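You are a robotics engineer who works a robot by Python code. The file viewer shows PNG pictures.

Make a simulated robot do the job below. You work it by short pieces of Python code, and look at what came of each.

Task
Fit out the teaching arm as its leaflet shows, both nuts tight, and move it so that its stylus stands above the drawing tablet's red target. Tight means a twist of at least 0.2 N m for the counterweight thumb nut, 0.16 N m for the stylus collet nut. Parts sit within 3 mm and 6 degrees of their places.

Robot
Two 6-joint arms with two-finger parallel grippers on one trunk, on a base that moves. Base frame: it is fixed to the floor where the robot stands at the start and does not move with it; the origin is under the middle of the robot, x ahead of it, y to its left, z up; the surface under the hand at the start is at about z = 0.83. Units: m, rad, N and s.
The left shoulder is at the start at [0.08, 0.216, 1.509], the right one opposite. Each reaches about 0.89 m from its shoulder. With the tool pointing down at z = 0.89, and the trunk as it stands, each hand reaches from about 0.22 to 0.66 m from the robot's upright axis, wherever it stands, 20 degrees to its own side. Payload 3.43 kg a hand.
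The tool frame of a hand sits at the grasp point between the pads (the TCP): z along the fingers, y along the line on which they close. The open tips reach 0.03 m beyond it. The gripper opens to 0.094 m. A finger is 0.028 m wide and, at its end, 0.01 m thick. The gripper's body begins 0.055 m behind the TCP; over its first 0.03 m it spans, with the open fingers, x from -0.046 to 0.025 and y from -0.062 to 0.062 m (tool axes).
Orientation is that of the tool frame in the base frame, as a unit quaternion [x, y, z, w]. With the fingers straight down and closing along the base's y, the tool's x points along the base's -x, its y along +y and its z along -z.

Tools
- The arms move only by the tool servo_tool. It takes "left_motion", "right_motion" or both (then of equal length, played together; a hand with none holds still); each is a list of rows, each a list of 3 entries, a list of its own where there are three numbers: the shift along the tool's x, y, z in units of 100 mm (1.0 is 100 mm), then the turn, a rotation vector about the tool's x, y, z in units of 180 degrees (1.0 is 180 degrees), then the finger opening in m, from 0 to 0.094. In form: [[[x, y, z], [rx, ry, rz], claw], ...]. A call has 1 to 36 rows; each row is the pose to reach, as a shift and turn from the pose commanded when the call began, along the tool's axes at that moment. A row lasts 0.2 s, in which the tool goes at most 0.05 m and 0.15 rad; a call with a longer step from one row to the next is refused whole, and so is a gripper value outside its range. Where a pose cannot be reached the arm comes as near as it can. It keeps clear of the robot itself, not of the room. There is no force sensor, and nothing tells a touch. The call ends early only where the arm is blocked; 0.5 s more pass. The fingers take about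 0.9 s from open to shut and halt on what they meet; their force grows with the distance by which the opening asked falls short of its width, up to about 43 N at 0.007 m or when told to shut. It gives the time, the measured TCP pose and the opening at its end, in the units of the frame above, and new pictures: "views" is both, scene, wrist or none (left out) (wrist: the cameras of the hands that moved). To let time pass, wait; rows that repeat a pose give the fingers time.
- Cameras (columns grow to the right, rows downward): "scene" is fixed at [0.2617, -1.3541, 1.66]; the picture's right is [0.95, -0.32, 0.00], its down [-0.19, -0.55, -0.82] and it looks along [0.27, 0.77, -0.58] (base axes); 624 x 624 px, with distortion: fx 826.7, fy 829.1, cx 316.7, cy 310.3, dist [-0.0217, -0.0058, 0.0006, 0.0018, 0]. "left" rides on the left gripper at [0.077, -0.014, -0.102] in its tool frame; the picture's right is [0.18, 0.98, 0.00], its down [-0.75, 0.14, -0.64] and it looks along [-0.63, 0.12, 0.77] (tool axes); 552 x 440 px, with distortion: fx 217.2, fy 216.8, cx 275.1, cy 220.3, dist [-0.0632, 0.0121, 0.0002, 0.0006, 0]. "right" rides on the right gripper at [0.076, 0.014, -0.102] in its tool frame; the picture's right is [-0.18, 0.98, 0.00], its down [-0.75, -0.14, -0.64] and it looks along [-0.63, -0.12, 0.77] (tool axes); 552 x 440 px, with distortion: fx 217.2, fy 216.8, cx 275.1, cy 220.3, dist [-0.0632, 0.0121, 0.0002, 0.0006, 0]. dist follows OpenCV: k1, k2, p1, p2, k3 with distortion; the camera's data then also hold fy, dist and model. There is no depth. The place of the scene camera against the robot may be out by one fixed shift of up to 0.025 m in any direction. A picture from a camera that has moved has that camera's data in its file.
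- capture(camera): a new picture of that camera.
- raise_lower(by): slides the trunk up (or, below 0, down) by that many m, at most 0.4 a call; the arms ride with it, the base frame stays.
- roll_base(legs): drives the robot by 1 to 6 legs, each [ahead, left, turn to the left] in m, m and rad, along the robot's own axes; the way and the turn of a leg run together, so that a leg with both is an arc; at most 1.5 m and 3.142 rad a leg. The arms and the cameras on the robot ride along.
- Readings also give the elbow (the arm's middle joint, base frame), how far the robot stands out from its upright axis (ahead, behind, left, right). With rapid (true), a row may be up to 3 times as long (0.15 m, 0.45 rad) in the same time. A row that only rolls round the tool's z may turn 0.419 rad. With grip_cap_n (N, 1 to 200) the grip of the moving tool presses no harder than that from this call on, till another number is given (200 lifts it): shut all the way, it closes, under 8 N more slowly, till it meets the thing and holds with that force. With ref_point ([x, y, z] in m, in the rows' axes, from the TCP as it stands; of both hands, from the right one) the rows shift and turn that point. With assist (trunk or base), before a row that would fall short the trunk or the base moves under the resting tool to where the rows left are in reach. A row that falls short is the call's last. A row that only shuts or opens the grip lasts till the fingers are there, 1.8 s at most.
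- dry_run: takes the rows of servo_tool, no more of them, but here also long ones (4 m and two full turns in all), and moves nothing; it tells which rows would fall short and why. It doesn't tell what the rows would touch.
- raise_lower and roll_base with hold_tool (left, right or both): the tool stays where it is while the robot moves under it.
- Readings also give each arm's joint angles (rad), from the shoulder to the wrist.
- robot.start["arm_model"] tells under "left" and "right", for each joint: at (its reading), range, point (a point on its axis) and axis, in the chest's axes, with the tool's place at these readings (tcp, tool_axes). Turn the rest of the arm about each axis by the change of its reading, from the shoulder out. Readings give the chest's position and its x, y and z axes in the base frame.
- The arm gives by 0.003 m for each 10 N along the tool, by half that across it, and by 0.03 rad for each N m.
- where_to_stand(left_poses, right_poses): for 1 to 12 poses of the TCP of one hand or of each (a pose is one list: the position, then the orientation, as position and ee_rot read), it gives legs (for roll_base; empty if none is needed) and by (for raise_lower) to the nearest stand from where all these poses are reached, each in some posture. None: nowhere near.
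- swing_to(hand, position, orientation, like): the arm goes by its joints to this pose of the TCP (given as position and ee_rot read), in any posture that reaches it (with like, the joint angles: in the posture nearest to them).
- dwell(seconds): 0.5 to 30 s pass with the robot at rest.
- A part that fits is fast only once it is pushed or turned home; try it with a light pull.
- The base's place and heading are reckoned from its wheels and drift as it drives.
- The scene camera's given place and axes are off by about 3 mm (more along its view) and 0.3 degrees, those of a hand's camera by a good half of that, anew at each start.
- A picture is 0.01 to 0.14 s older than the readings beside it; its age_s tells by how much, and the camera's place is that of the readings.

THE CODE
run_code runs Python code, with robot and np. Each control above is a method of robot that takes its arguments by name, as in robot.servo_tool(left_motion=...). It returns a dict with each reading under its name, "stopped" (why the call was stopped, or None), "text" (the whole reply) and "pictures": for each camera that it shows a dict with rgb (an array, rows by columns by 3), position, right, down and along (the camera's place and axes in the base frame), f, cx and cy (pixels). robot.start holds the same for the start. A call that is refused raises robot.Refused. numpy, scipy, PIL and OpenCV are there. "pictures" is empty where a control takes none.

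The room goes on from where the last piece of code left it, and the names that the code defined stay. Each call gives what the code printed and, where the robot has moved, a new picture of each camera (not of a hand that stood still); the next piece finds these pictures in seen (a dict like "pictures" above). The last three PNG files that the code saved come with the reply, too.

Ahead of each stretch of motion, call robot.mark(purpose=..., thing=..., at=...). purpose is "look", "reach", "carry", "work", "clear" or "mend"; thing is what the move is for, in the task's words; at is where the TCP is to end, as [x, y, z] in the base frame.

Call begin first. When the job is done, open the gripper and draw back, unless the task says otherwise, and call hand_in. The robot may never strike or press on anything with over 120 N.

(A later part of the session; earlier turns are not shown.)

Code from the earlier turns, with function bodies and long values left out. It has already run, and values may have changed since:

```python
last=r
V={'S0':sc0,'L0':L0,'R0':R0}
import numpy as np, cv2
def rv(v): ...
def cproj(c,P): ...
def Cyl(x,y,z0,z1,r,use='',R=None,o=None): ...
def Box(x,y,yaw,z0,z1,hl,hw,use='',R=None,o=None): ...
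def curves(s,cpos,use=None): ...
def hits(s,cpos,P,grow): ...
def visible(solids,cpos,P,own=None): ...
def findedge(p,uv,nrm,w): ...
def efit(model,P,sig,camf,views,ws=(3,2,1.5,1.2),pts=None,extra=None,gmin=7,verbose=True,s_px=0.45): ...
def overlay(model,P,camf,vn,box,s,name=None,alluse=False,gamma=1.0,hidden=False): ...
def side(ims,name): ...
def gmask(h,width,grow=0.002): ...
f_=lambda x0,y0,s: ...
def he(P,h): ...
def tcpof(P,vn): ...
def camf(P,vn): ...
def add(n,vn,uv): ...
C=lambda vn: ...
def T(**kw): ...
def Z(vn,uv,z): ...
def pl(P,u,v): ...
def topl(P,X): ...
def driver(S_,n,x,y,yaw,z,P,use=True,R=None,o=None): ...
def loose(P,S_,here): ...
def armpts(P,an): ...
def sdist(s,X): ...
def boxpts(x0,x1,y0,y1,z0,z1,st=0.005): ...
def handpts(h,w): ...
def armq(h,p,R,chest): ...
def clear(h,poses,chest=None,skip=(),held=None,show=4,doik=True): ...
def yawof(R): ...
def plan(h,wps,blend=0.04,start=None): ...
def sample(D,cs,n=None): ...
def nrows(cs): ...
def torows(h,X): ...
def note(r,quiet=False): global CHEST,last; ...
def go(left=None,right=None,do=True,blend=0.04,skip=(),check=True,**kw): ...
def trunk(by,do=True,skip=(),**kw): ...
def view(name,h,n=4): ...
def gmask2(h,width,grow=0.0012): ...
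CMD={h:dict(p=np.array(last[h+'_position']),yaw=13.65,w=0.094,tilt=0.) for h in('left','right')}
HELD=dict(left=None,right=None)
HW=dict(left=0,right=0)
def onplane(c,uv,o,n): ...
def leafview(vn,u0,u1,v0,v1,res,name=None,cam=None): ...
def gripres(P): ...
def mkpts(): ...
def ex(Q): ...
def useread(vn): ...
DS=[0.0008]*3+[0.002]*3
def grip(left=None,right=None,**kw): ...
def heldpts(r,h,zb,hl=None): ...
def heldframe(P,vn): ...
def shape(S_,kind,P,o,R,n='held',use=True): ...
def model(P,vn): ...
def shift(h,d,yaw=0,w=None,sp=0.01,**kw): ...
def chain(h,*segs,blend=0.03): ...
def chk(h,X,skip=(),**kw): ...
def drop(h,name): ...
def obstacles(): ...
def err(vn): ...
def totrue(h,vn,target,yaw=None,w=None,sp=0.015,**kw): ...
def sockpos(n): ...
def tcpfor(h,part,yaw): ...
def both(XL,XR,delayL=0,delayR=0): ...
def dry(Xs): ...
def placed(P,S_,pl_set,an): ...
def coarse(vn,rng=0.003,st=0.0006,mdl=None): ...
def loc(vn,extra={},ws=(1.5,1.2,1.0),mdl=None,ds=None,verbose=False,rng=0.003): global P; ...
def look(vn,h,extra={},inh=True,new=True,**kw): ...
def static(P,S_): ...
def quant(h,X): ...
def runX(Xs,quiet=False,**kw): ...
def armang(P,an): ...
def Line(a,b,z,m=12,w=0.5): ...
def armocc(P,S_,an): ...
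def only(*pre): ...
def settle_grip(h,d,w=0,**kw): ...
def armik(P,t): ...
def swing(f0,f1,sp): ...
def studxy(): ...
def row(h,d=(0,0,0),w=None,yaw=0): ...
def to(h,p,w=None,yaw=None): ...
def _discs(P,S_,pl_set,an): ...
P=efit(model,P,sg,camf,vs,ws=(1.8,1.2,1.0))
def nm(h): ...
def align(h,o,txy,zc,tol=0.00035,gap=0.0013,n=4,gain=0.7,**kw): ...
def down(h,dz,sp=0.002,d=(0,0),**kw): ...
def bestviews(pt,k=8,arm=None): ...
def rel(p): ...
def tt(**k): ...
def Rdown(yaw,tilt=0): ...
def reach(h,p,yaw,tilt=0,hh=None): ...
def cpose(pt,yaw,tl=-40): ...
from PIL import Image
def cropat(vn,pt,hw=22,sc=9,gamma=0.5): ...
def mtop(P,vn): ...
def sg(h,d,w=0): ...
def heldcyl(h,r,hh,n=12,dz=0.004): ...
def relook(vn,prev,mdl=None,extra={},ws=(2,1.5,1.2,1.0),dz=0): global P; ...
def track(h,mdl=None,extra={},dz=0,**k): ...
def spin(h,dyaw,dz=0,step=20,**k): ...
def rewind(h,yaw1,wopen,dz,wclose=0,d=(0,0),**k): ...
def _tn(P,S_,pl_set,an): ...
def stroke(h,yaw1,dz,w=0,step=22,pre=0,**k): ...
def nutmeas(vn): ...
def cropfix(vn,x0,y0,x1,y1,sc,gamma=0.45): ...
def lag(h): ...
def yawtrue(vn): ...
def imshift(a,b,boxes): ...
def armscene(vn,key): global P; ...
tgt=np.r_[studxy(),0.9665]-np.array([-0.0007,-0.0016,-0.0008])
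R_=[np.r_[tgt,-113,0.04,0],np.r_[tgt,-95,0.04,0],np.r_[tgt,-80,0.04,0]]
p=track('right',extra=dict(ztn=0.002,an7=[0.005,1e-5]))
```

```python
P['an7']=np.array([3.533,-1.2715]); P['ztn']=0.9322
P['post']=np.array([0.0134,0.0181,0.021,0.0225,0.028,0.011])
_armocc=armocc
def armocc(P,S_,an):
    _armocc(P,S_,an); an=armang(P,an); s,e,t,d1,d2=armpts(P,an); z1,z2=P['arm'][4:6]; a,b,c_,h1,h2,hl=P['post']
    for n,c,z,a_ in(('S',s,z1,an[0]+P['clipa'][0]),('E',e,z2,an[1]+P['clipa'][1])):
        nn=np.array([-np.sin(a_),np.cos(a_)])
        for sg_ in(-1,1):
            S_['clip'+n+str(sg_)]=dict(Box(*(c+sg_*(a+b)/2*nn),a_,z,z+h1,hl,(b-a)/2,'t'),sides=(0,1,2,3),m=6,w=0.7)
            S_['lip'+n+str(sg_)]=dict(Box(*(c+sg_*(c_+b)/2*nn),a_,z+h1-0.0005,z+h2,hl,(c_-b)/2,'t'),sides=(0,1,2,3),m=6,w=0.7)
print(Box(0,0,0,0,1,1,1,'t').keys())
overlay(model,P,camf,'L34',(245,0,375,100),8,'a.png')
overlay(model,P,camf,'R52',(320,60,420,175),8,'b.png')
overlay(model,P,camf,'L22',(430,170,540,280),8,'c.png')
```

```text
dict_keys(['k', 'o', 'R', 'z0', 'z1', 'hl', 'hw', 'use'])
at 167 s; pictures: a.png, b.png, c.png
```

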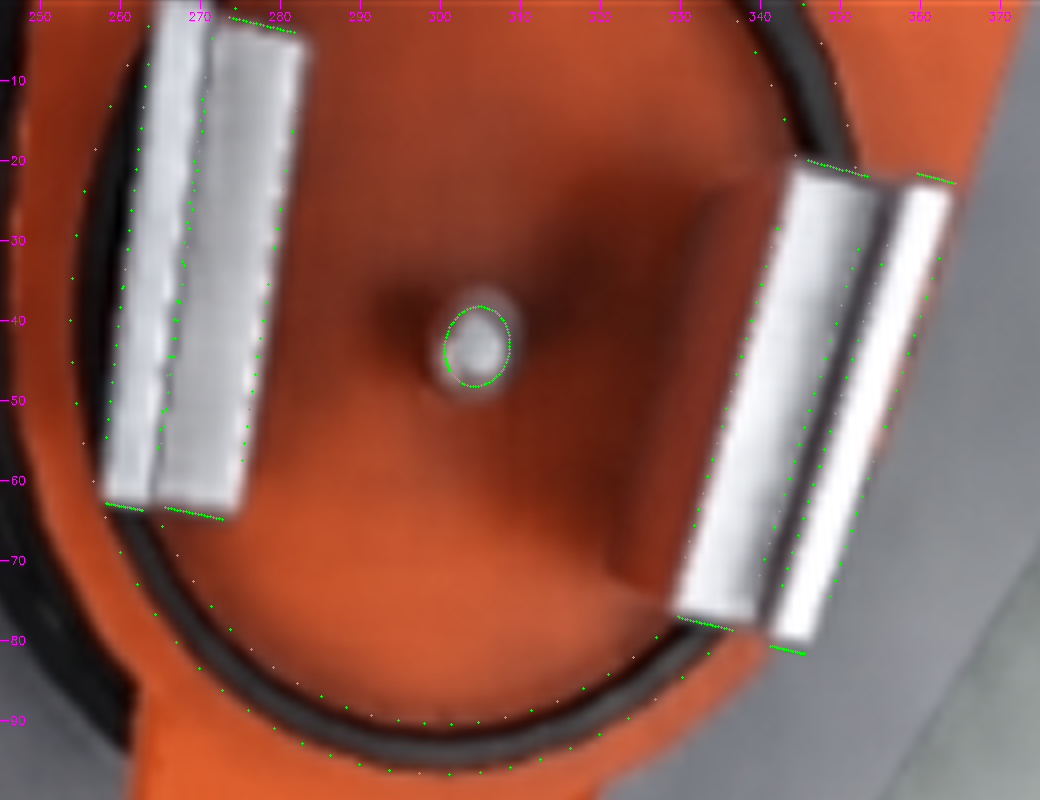

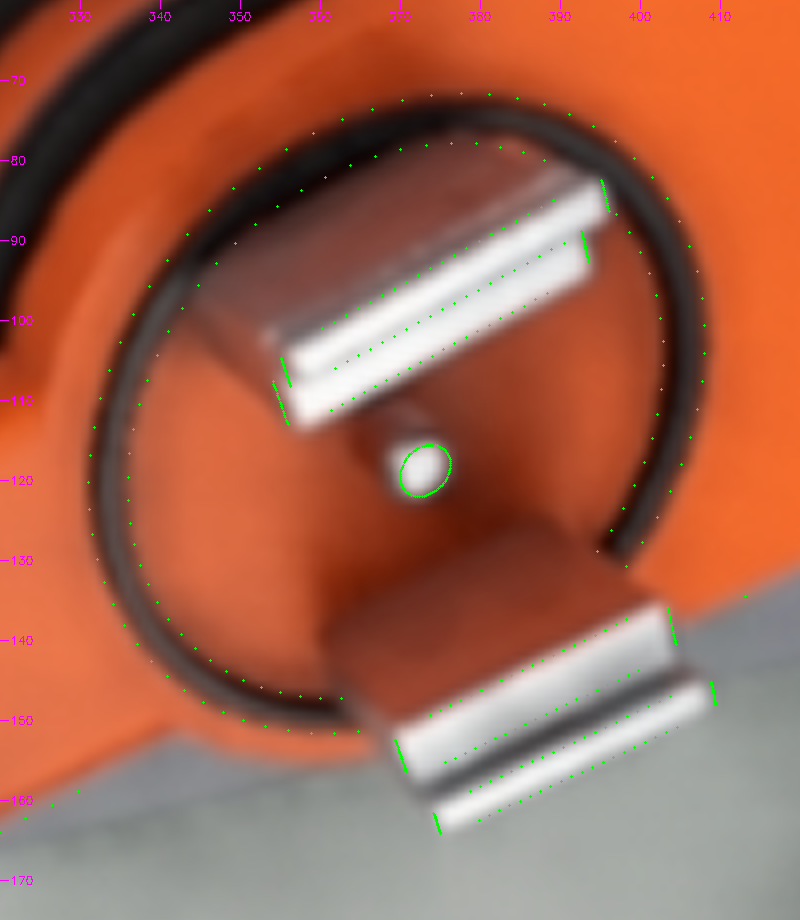

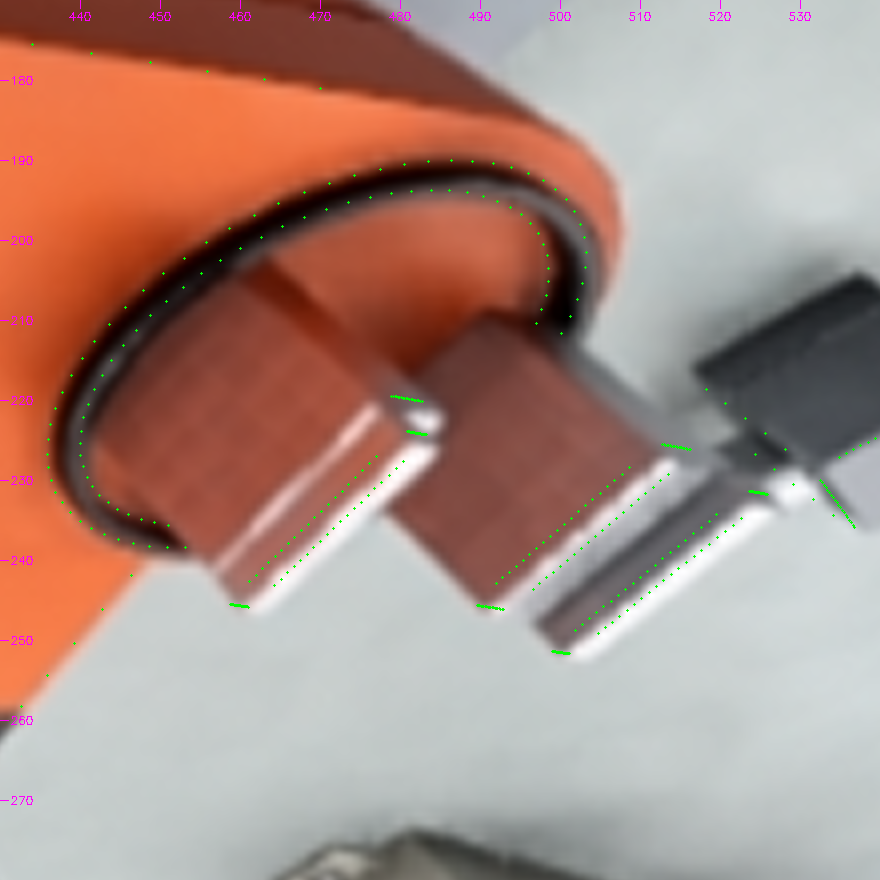

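```python
HELD['right']=None; HW['right']=0
s,e,t,d1,d2=armpts(P,P['an7']); yE=np.degrees(P['an7'][1])+180; yS=np.degrees(P['an7'][0])-270; print(e,yE,yS)
def tcp_for(h,part,yaw,tilt): return np.array(part)-Rdown(yaw,tilt)@P['in_'+h][:3]
pL0=CMD['left']['p']; pR0=CMD['right']['p']
hE=tcp_for('left',[*e,0.9625],yE,-40)-np.array([0.0003,-0.001,0.001])
XL=chain('left',[(pL0+[0,0,0.04],108,0,0.025,-40),([0.468,-0.12,1.0],yE,0,0.04,-40),(hE+[0,0.005,0.012],yE,0,0.035,-40),(hE,yE,0,0.012,-40)],blend=0.035)
hB=cpose([*P['coupB'],0.8316+0.04],-140)
XR=chain('right',[(pR0+[0,0,0.025],-116,0.04,0.02,0),([0.72,-0.30,0.99],-120,0.04,0.045,-15),(hB+[-0.01,0.01,0.03],-140,0.036,0.045,-40),(hB,-140,0.036,0.02,-40)],blend=0.04)
Xs=both(XL,XR,delayL=2); dry(Xs)
```

```text
[ 0.4554 -0.2371] 107.14841634911582 -67.57401098028015
left clear(mm): [('held', 'table', np.float64(-1.1), 0), ('held', 'clipE1', np.float64(9.1), 12), ('held', 'lipE1', np.float64(9.4), 12), ('held', 'clipE-1', np.float64(10.3), 12)]
right clear(mm): [('finger', 'ptn', np.float64(7.0), 0), ('finger', 'disc2', np.float64(12.2), 0), ('finger', 'ptnh', np.float64(16.6), 0), ('finger', 'stud', np.float64(17.0), 0)]
rows 14 apart 0.235
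every row is in reach
at 167 s; pictures: scene
```

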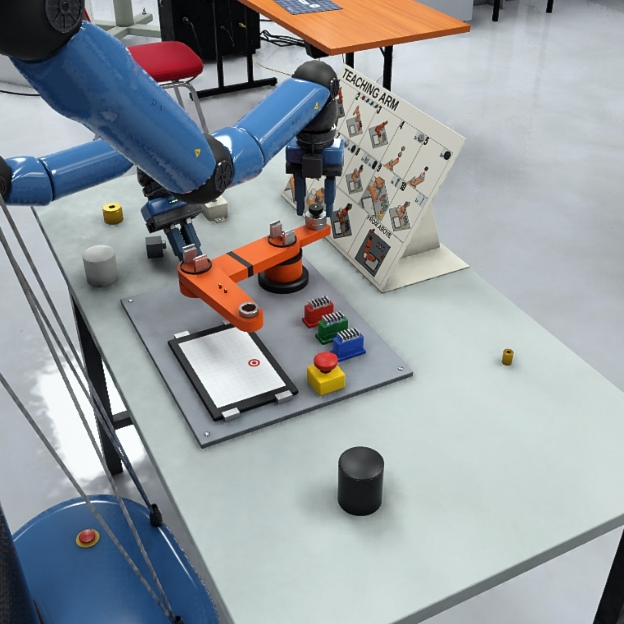

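```python
robot.mark(purpose='carry',thing='brass coupling for the elbow shaft',at=hE.tolist())
runX(Xs,grip_cap_n=200)
vL=nm('left'); o=look(vL,'left',extra=dict(an7=[0.005,0.005]),mdl=mtop)
vR=nm('right'); look(vR,'right',extra=dict(coupB=0.002),mdl=mtop)
overlay(mtop,P,camf,vL,(200,110,360,260),6,'a.png')
overlay(mtop,P,camf,vL,(0,0,552,300),2,'b.png')
overlay(mtop,P,camf,vR,(200,110,360,260),5,'c.png')
```

```text
t 170.3 stopped None trunk 0.075
L cmd [ 0.4522 -0.2256  1.0058] yaw 107.1 | meas-cmd mm [ 0.9 -2.   0.9] mrad [-0.1  2.8 -1.1] w 0.0146
R cmd [ 0.8815 -0.5055  0.9015] yaw -140.0 | meas-cmd mm [-0.3 -2.8  0.7] mrad [2.9 1.8 2.5] w 0.0361
L39 true [ 0.453  -0.2275  1.0052] true-cmd [ 0.9 -2.  -0.5] [ 2.1  0.5 -2.1] true-read [-0.1  0.1 -1.   2.2 -2.3 -0.9] {'an7': array([ 3.5319, -1.2758]), 'in_left': array([-0.0204,  0.0005,  0.0409,  0.    ,  0.6981, -0.    ])} n 743
  held part at [ 0.4556 -0.2378  0.9607] yaw 107.03
R64 true [ 0.88   -0.5082  0.9003] true-cmd [-1.5 -2.7 -1.1] [ 3.7 -0.5  3.4] true-read [-1.2  0.1 -0.5  0.7 -2.3  1. ] {'coupB': array([ 0.8899, -0.4977])} n 245
at 170 s; pictures: scene, right, left, a.png, b.png, c.png
```

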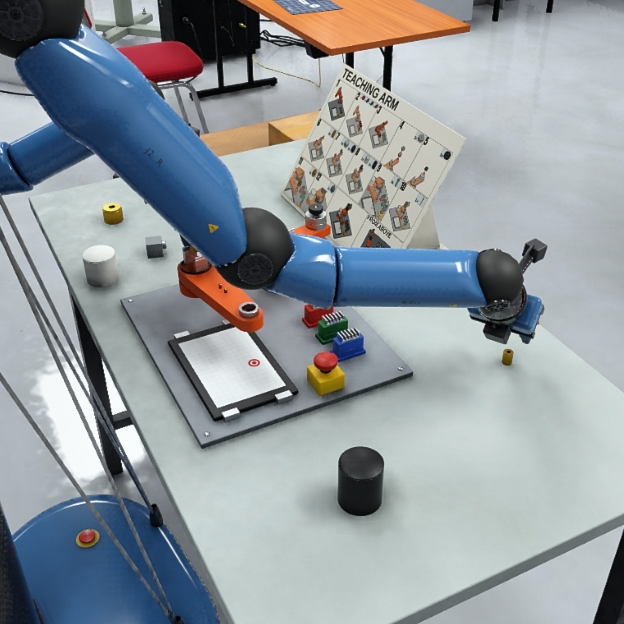

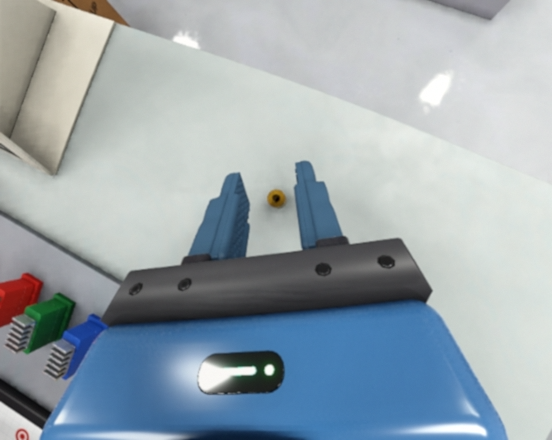

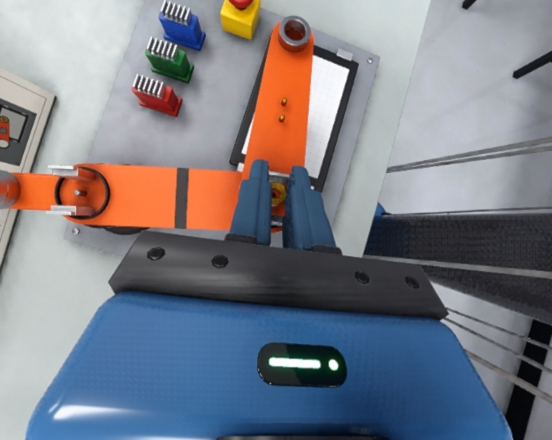

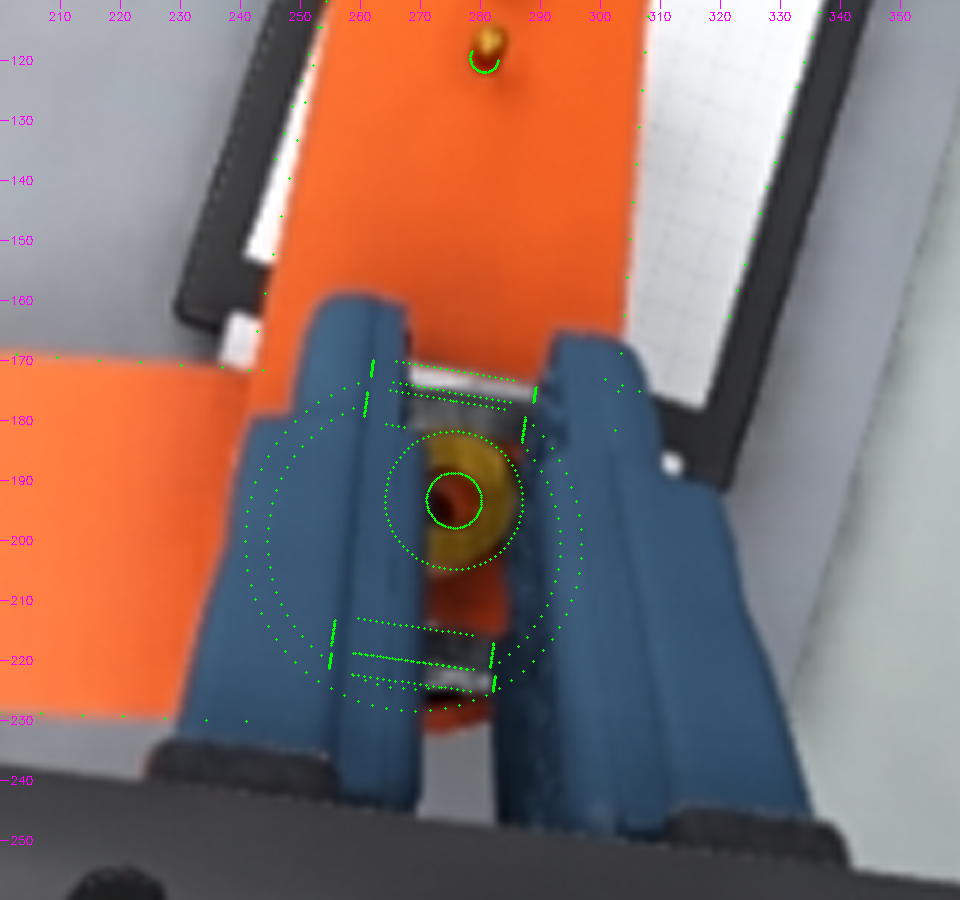

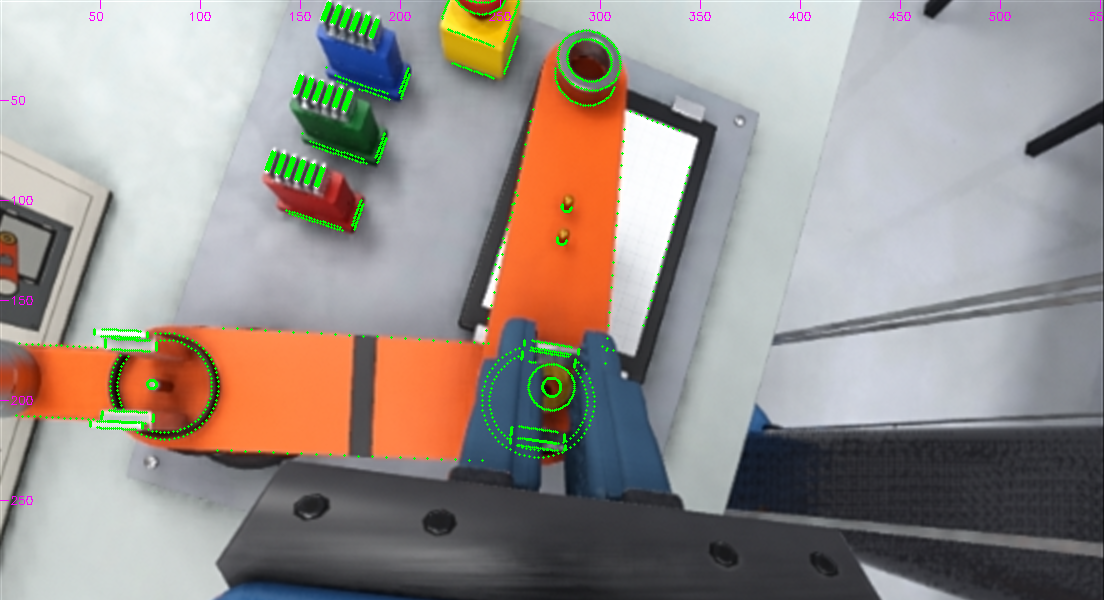

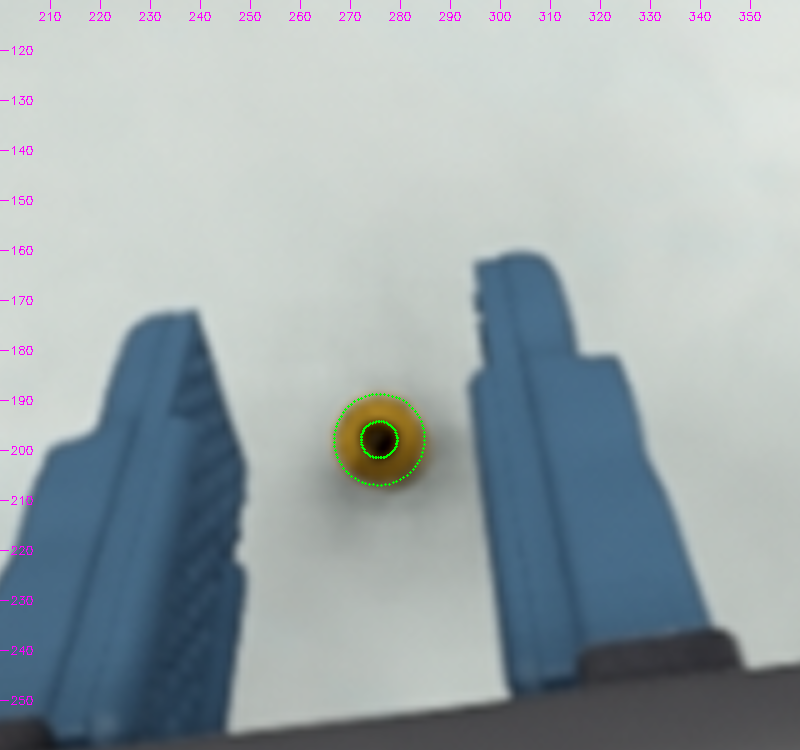

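```python
P['eoff']=np.zeros(2)
_armocc2=armocc
def armocc(P,S_,an):
    _armocc2(P,S_,an); s,e,t,d1,d2=armpts(P,armang(P,an)); off=np.r_[P['eoff'][0]*d2+P['eoff'][1]*np.array([-d2[1],d2[0]]),0]
    for n in S_:
        if n.startswith(('clipE','lipE','boE','biE','shaftE')): S_[n]['o']=S_[n]['o']+off
for an in('an0','an1','an2','an3','an5','an7'):
    pt=np.r_[armpts(P,P[an])[1],0.94]; print(an); bestviews(pt,4,arm=(an,))
Q=efit(mtop,P,{'d:L39':0.02,'eoff':0.002,'an7':0.005},camf,['L39'],ws=(1.5,1.2,1.0),extra=lambda Q:Q['d:L39']/np.array(DS),s_px=0.6)
```

```text
an0
(np.float64(0.87), 'L3', [285.0, 373.0], [-0.172, 0.063, 0.045])
(np.float64(0.92), 'L5', [261.0, 422.0], [-0.164, 0.113, 0.02])
(np.float64(0.92), 'L6', [260.0, 423.0], [-0.164, 0.113, 0.02])
(np.float64(1.04), 'L4', [278.0, 325.0], [-0.191, 0.105, 0.059])
an1
(np.float64(1.04), 'L18', [477.0, 219.0], [-0.174, -0.075, 0.125])
(np.float64(1.05), 'L17', [476.0, 218.0], [-0.175, -0.076, 0.126])
(np.float64(1.12), 'L16', [453.0, 199.0], [-0.175, -0.074, 0.153])
an2
(np.float64(1.05), 'L19', [476.0, 219.0], [-0.164, -0.096, 0.125])
an3
(np.float64(1.05), 'L20', [475.0, 217.0], [-0.014, -0.189, 0.126])
an5
(np.float64(1.07), 'L22', [474.0, 222.0], [-0.019, -0.193, 0.126])
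(np.float64(1.62), 'S10', [196.0, 262.0], [-0.187, -1.126, 0.702])
(np.float64(1.62), 'S11', [196.0, 262.0], [-0.187, -1.126, 0.702])
(np.float64(1.62), 'S12', [196.0, 262.0], [-0.187, -1.126, 0.702])
an7
(np.float64(0.89), 'L39', [270.0, 200.0], [0.009, 0.022, 0.191])
(np.float64(1.5), 'R61', [46.0, 272.0], [0.242, 0.176, 0.127])
(np.float64(1.62), 'R59', [189.0, 334.0], [0.291, 0.157, 0.124])
(np.float64(1.62), 'R60', [189.0, 332.0], [0.291, 0.157, 0.124])
{'L39': (745, 0.26)}
  d:L39 [-0.0001  0.0001 -0.0011  0.0022 -0.0025 -0.001 ] +- [0.21 0.24 0.19 0.92 1.02 0.69]
  eoff [0.0001 0.0004] +- [0.2  0.44]
  an7 [ 3.5314 -1.2757] +- [1.13 1.07]
at 170 s; pictures: none, as the robot has not moved
```

```python
import time; t0=time.time()
vs=['L16','L17','L19','L20','L22','L34','L35','L39','R34','R47','R52','R61']
sig={'d:'+v:0.02 for v in vs}; sig.update(arm=0.001,post=0.001,an1=0.005,an2=0.005,an3=0.005,an5=0.003,an7=0.005,rg=0.0005,cpin=0.001,eoff=0.001)
Q=efit(mtop,P,sig,camf,vs,ws=(2,1.5,1.2),extra=lambda Q:np.concatenate([Q['d:'+v]/np.array(DS) for v in vs]),s_px=0.6)
print(time.time()-t0)
overlay(mtop,Q,camf,'L39',(230,140,330,250),8,'a.png')
overlay(mtop,Q,camf,'L22',(430,170,540,280),8,'b.png')
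```

```text
{'L16': (366, 0.17), 'L17': (340, 0.18), 'L19': (395, 0.22), 'L20': (461, 0.19), 'L22': (478, 0.2), 'L34': (250, 0.23), 'L35': (257, 0.24), 'L39': (755, 0.26), 'R34': (334, 0.24), 'R47': (328, 0.25), 'R52': (298, 0.28), 'R61': (346, 0.27)}
  d:L16 [ 0.0002  0.0012 -0.0012 -0.0007  0.0024 -0.0004] +- [0.18 0.12 0.14 0.69 1.24 0.47]
  d:L17 [ 0.0004  0.0008 -0.0002  0.001  -0.0011  0.0007] +- [0.15 0.1  0.13 0.64 1.21 0.47]
  d:L19 [ 0.0001 -0.0004 -0.0005  0.0008  0.001  -0.0002] +- [0.15 0.1  0.12 0.37 1.21 0.35]
  d:L20 [-0.0005  0.0007  0.      0.0003  0.0026  0.0017] +- [0.14 0.11 0.12 0.61 0.93 0.39]
  d:L22 [-0.0005 -0.0001 -0.0008 -0.0016  0.0003  0.0001] +- [0.13 0.11 0.09 0.51 0.87 0.37]
  d:L34 [-0.0017 -0.0003 -0.0008  0.0034  0.0012  0.0022] +- [0.11 0.12 0.19 1.21 1.27 0.85]
  d:L35 [-0.0003  0.0008 -0.0006 -0.0002  0.0004  0.0019] +- [0.11 0.12 0.14 1.1  1.23 0.8 ]
  d:L39 [-0.      0.0004 -0.0012  0.001  -0.0028 -0.0019] +- [0.22 0.25 0.2  0.93 1.02 0.67]
  d:R34 [-0.0011 -0.0008 -0.0006  0.0015 -0.0008  0.0029] +- [0.1  0.11 0.13 0.8  0.94 0.62]
  d:R47 [-0.0005 -0.0021  0.0004  0.0002 -0.0007  0.0029] +- [0.11 0.13 0.26 0.93 1.   0.53]
  d:R52 [ 0.0008 -0.0003 -0.0006  0.0017  0.0034 -0.0039] +- [0.14 0.13 0.21 1.01 1.   0.52]
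  d:R61 [ 0.0006 -0.0002 -0.0003 -0.0009 -0.0006  0.0002] +- [0.12 0.16 0.25 1.4  1.12 0.93]
  arm [ 0.6218 -0.1684  0.18    0.1594  0.9087  0.9311] +- [0.08 0.09 0.15 0.16 0.17 0.19]
  post [0.0133 0.0184 0.0207 0.0232 0.0281 0.0106] +- [0.05 0.04 0.05 0.14 0.14 0.02]
  an1 [ 1.712  -2.3388] +- [1.2  1.14]
  an2 [ 1.9141 -2.2172] +- [1.2  1.22]
  an3 [ 3.5312 -1.2409] +- [1.06 1.24]
  an5 [ 3.5456 -1.2607] +- [0.66 1.19]
  an7 [ 3.5315 -1.2756] +- [1.16 1.41]
  rg [0.0258 0.0225 0.0148 0.0105 0.9408 0.002 ] +- [0.03 0.03 0.04 0.04 0.19 0.13]
  cpin [0.0765 0.0924 0.0023] +- [0.23 0.22 0.09]
  eoff [-0.     -0.0002] +- [0.18 0.15]
57.76861882209778
at 170 s; pictures: a.png, b.png
```

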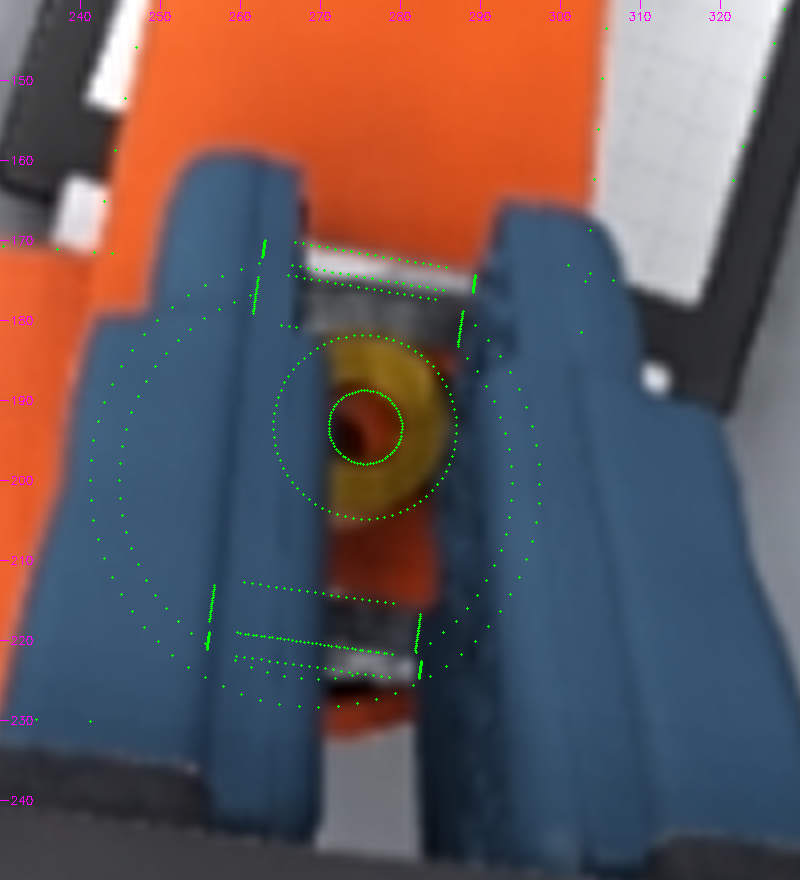

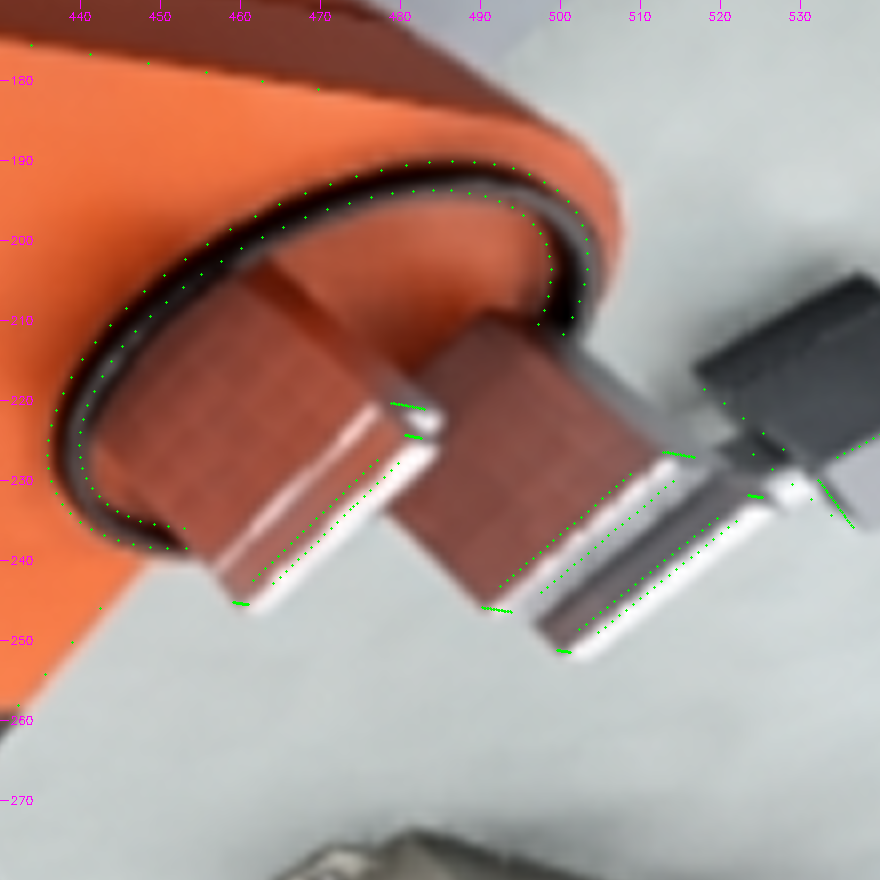

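```python
P=Q; P['eoff']=np.array([-0.00025,0]); P['an8']=P['an7'].copy(); ARM='an8'
def exy():
    s,e,t,d1,d2=armpts(P,P[ARM]); return e+P['eoff'][0]*d2
o=heldframe(P,'L39')[0]; print(o,exy())
look('R64','right',new=False,extra=dict(coupB=0.002),mdl=mtop)
dL=np.r_[(exy()-o[:2])*0.6,0.9445-o[2]]
tL=CMD['left']['p']+dL
tR=cpose([*P['coupB'],0.8320],-140)-(err('R64')*0.5+np.array([-0.0008,-0.0015,-0.0008])*0.5)
Xs=both(chain('left',[(tL,106.9,0,0.006,-40)]),chain('right',[(tR,-140,0.036,0.012,-40)]))
runX(Xs)
kw=dict(extra=dict(an8=[0.001,0.001]),inh=False,mdl=mtop)
vL=nm('left'); o=look(vL,'left',**kw); print('err',((o[:2]-exy())*1000).round(2))
vR=nm('right'); pR=look(vR,'right',extra=dict(coupB=0.001),mdl=mtop); print('R off',((cpose([*P['coupB'],0.8320],-140)-pR)*1000).round(2))
overlay(mtop,P,camf,vL,(230,140,330,250),8,'a.png')
overlay(mtop,P,camf,vR,(230,140,330,250),8,'b.png')
```

```text
[ 0.4557 -0.2375  0.9605] [ 0.4552 -0.2366]
R64 true [ 0.88   -0.5081  0.9003] true-cmd [-1.5 -2.6 -1.1] [ 3.6 -0.5  3.5] true-read [-1.2  0.2 -0.5  0.7 -2.3  1. ] {'coupB': array([ 0.8899, -0.4977])} n 245
left clear(mm): [('held', 'clipE1', np.float64(4.1), 4), ('held', 'clipE-1', np.float64(6.2), 2), ('held', 'shaftE', np.float64(6.7), 4), ('held', 'lipE1', np.float64(9.2), 4)]
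right clear(mm): [('finger', 'coupB', np.float64(9.2), 4), ('finger', 'table', np.float64(13.5), 4), ('finger', 'coupBh', np.float64(14.0), 4), ('body', 'table', np.float64(56.5), 4)]
rows 5 apart 0.512
t 171.6 stopped None trunk 0.075
L cmd [ 0.4519 -0.225   0.9897] yaw 106.9 | meas-cmd mm [ 1.2 -2.1  1.9] mrad [-0.1  2.8  3.2] w 0.0146
R cmd [ 0.8825 -0.5027  0.8628] yaw -140.0 | meas-cmd mm [ 0.4 -2.3  0.7] mrad [ 1.4 -1.4  4. ] w 0.0361
L40 true [ 0.4528 -0.2267  0.99  ] true-cmd [ 0.8 -1.7  0.2] [-0.6  0.2  1.9] true-read [-0.3  0.4 -1.1 -0.5 -2.5 -1.3] {'an8': array([ 3.5321, -1.2751])} n 657
  held part at [ 0.4553 -0.2371  0.9455] yaw 107.01
err [ 0.08 -0.36]
R65 true [ 0.882  -0.5056  0.8629] true-cmd [-0.5 -2.9  0. ] [ 0.9 -1.8  5.1] true-read [-0.9 -0.6  0.8 -0.5 -0.4  1.1] {'coupB': array([ 0.8904, -0.4978])} n 103
R off [-0.12  0.7  -1.01]
at 172 s; pictures: scene, right, left, a.png, b.png
```

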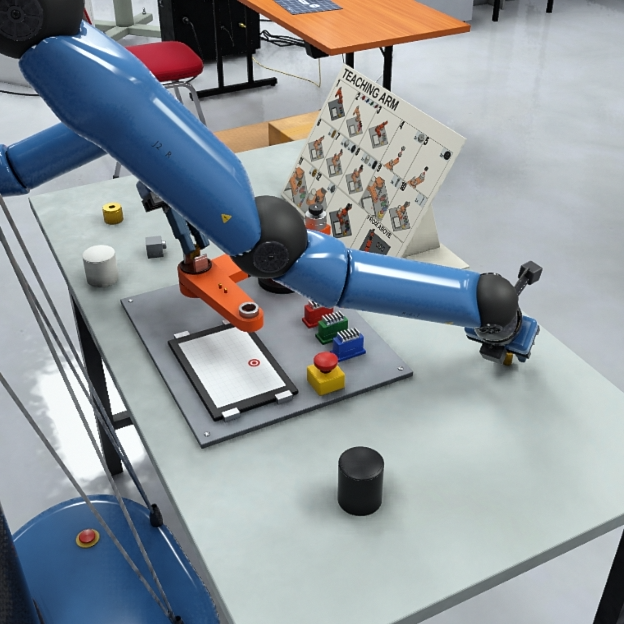

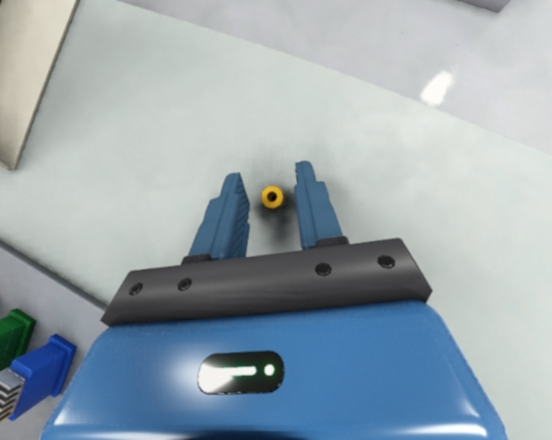

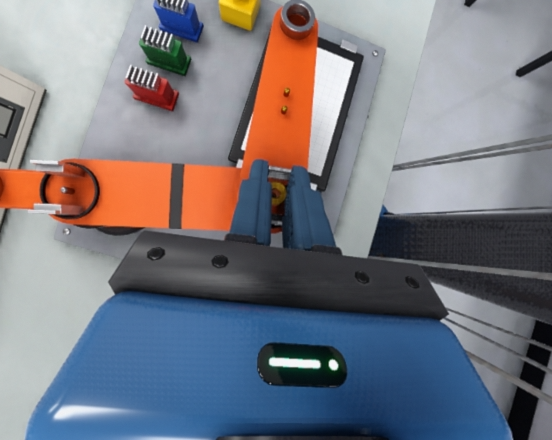

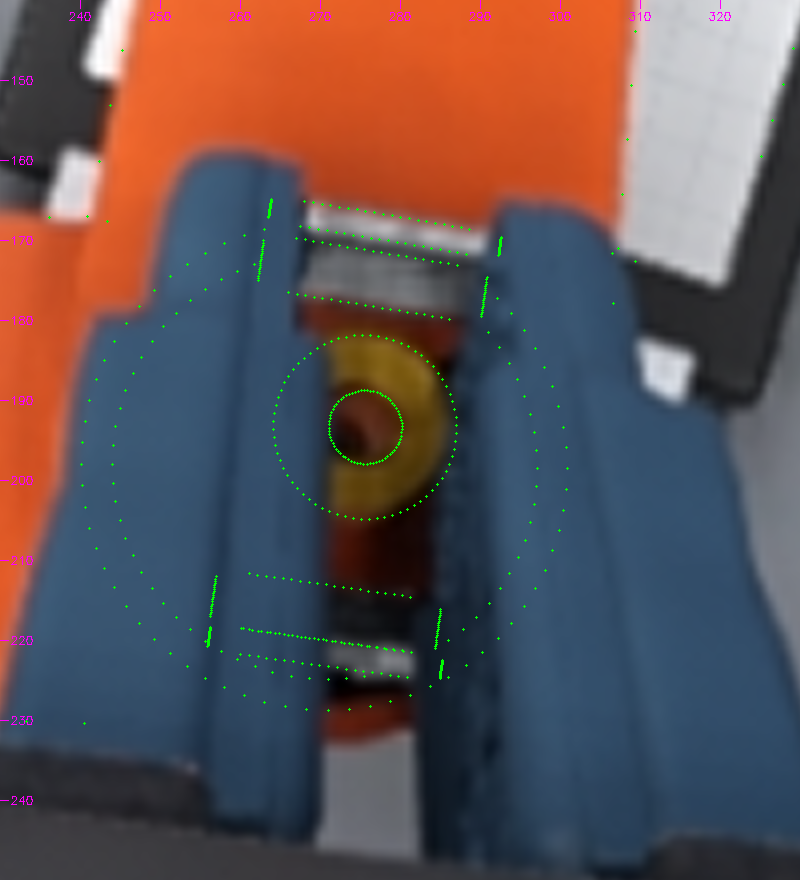

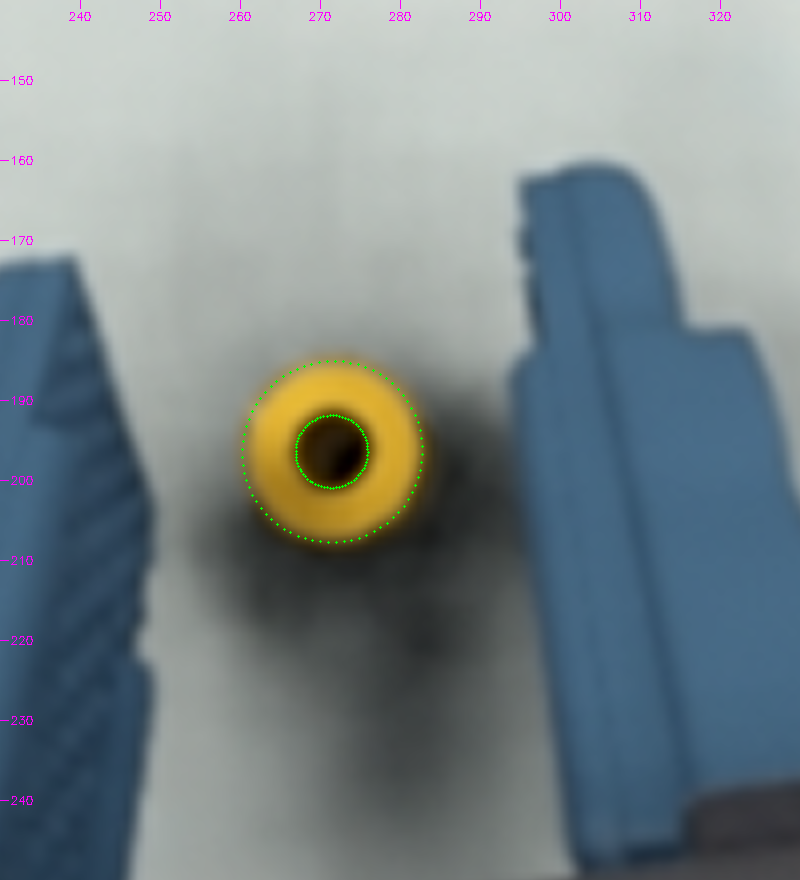

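```python
XL=np.array([row('left',(0,0.00025*(j+1)/3,-0.008*(j+1)/3)) for j in range(3)])
xr=sg('right',np.array([-0.0001,0.0006,-0.0008])); XR=np.array([xr[0],xr[1],xr[1]])
runX({'left':XL,'right':XR})
o=track('left',mdl=mtop,extra=dict(an8=[0.001,0.001])); print('err',((o[:2]-exy())*1000).round(2))
vR=nm('right'); pR=look(vR,'right',extra=dict(coupB=0.001),mdl=mtop)
p,R=tcpof(P,vR); print(((np.r_[P['coupB'],P['zt']]-p)@R*1000).round(2))
overlay(mtop,P,camf,'L41',(230,140,330,250),8,'a.png')
overlay(mtop,P,camf,vR,(230,140,330,250),8,'b.png')
```

```text
t 173.1 stopped None trunk 0.075
L cmd [ 0.4519 -0.2248  0.9817] yaw 106.9 | meas-cmd mm [ 1.7 -2.3  4.3] mrad [-2.7 -0.8  2.9] w 0.0146
R cmd [ 0.8824 -0.5021  0.862 ] yaw -140.0 | meas-cmd mm [-1.  -2.  -1.1] mrad [ 3.2 -0.8  4.7] w 0.0144
{'L41': (455, 0.3)}
  d:L41 [-0.0006  0.0004 -0.0031 -0.0062  0.0019  0.0023] +- [0.17 0.19 0.17 0.79 0.89 0.66]
  an8 [ 3.532  -1.2766] +- [0.79 0.77]
L41 true [ 0.453  -0.2267  0.9824] true-cmd [ 1.1 -1.9  0.7] [-8.9  1.1  5.2] true-read [-0.6  0.4 -3.1 -6.2  1.9  2.3] n 455
   held/tcp [ 0.4556 -0.2374  0.9381]
err [ 0.33 -0.71]
R66 true [ 0.8813 -0.5044  0.8601] true-cmd [-1.2 -2.3 -1.9] [ 2.8 -0.4  4. ] true-read [-0.1 -0.3  0.6 -0.4  0.4 -0.6] {'coupB': array([ 0.8902, -0.4972])} n 72
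[-18.76   0.38  40.02]
at 173 s; pictures: scene, right, left, a.png, b.png
```

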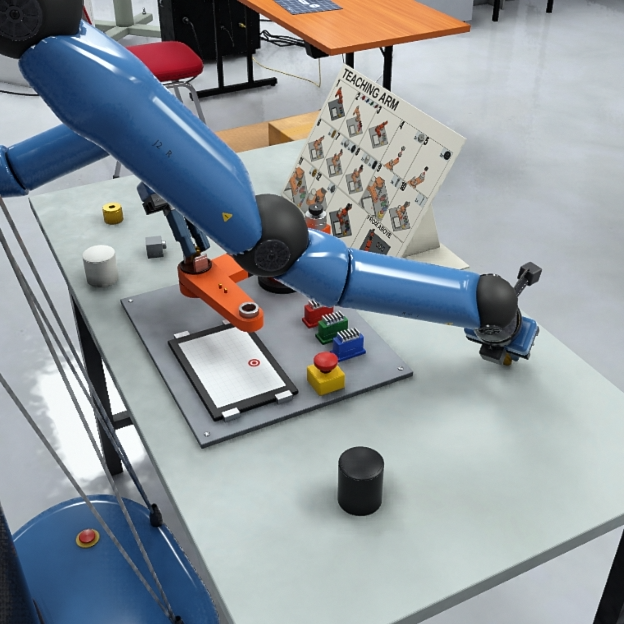

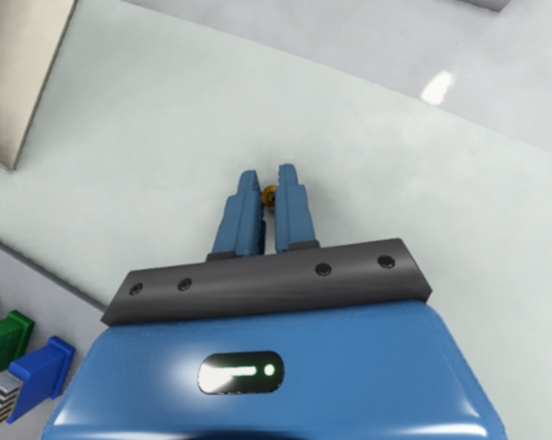

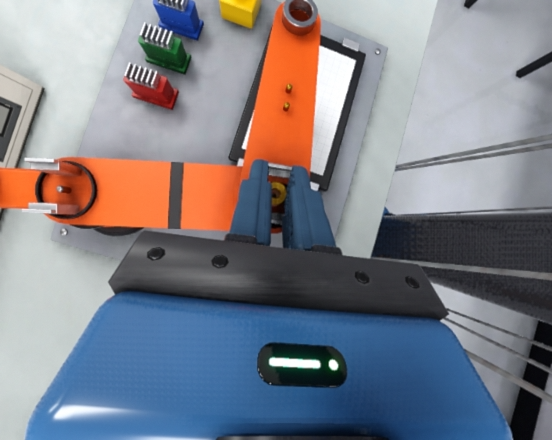

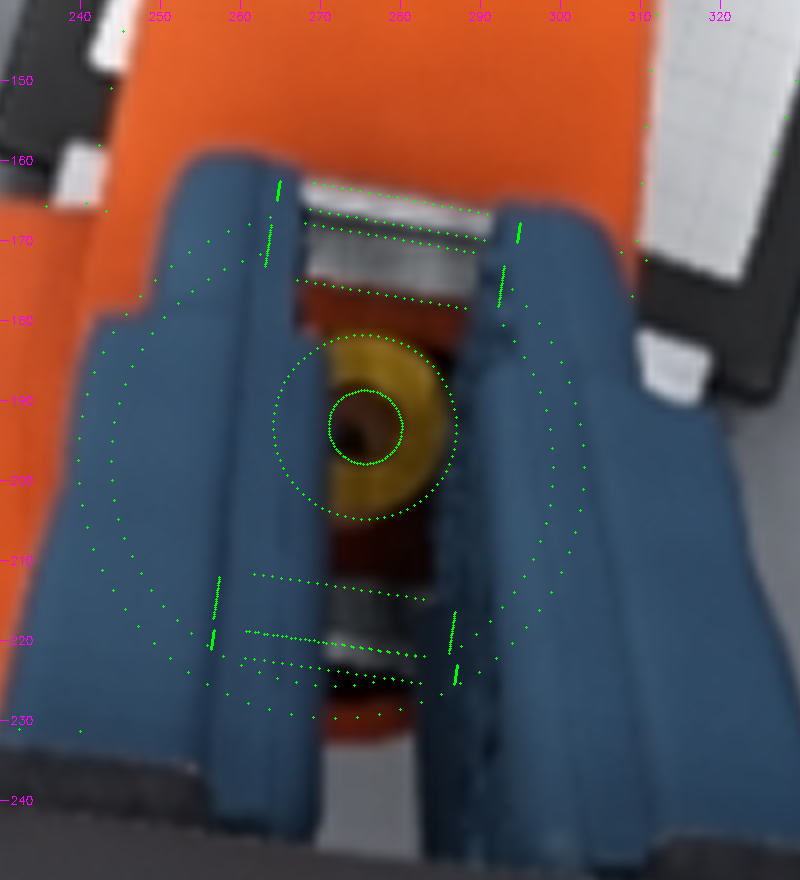

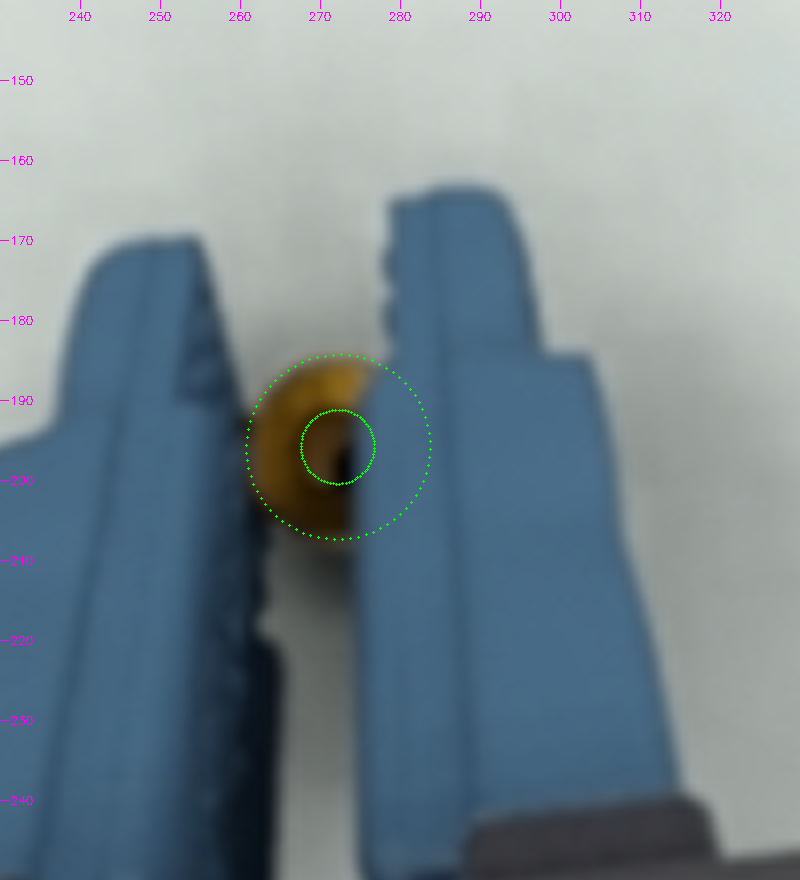

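```python
P['an8']=np.array([3.5320,-1.2753])
overlay(mtop,P,camf,'L41',(0,0,400,260),3,'a.png')
o=look('L41','left',new=False,inh=False,mdl=mtop,ws=(2.5,2,1.5,1.2,1.0)); print('err',((o[:2]-exy())*1000).round(2))
overlay(mtop,P,camf,'L41',(0,0,400,260),3,'b.png')
```

```text
L41 true [ 0.4533 -0.2259  0.9844] true-cmd [ 1.4 -1.1  2.7] [-4.4 -3.8  1.9] true-read [-0.3  1.2 -1.1 -1.7 -3.  -1. ] {} n 622
  held part at [ 0.4561 -0.2364  0.94  ] yaw 107.01
err [0.82 0.26]
at 173 s; pictures: a.png, b.png
```

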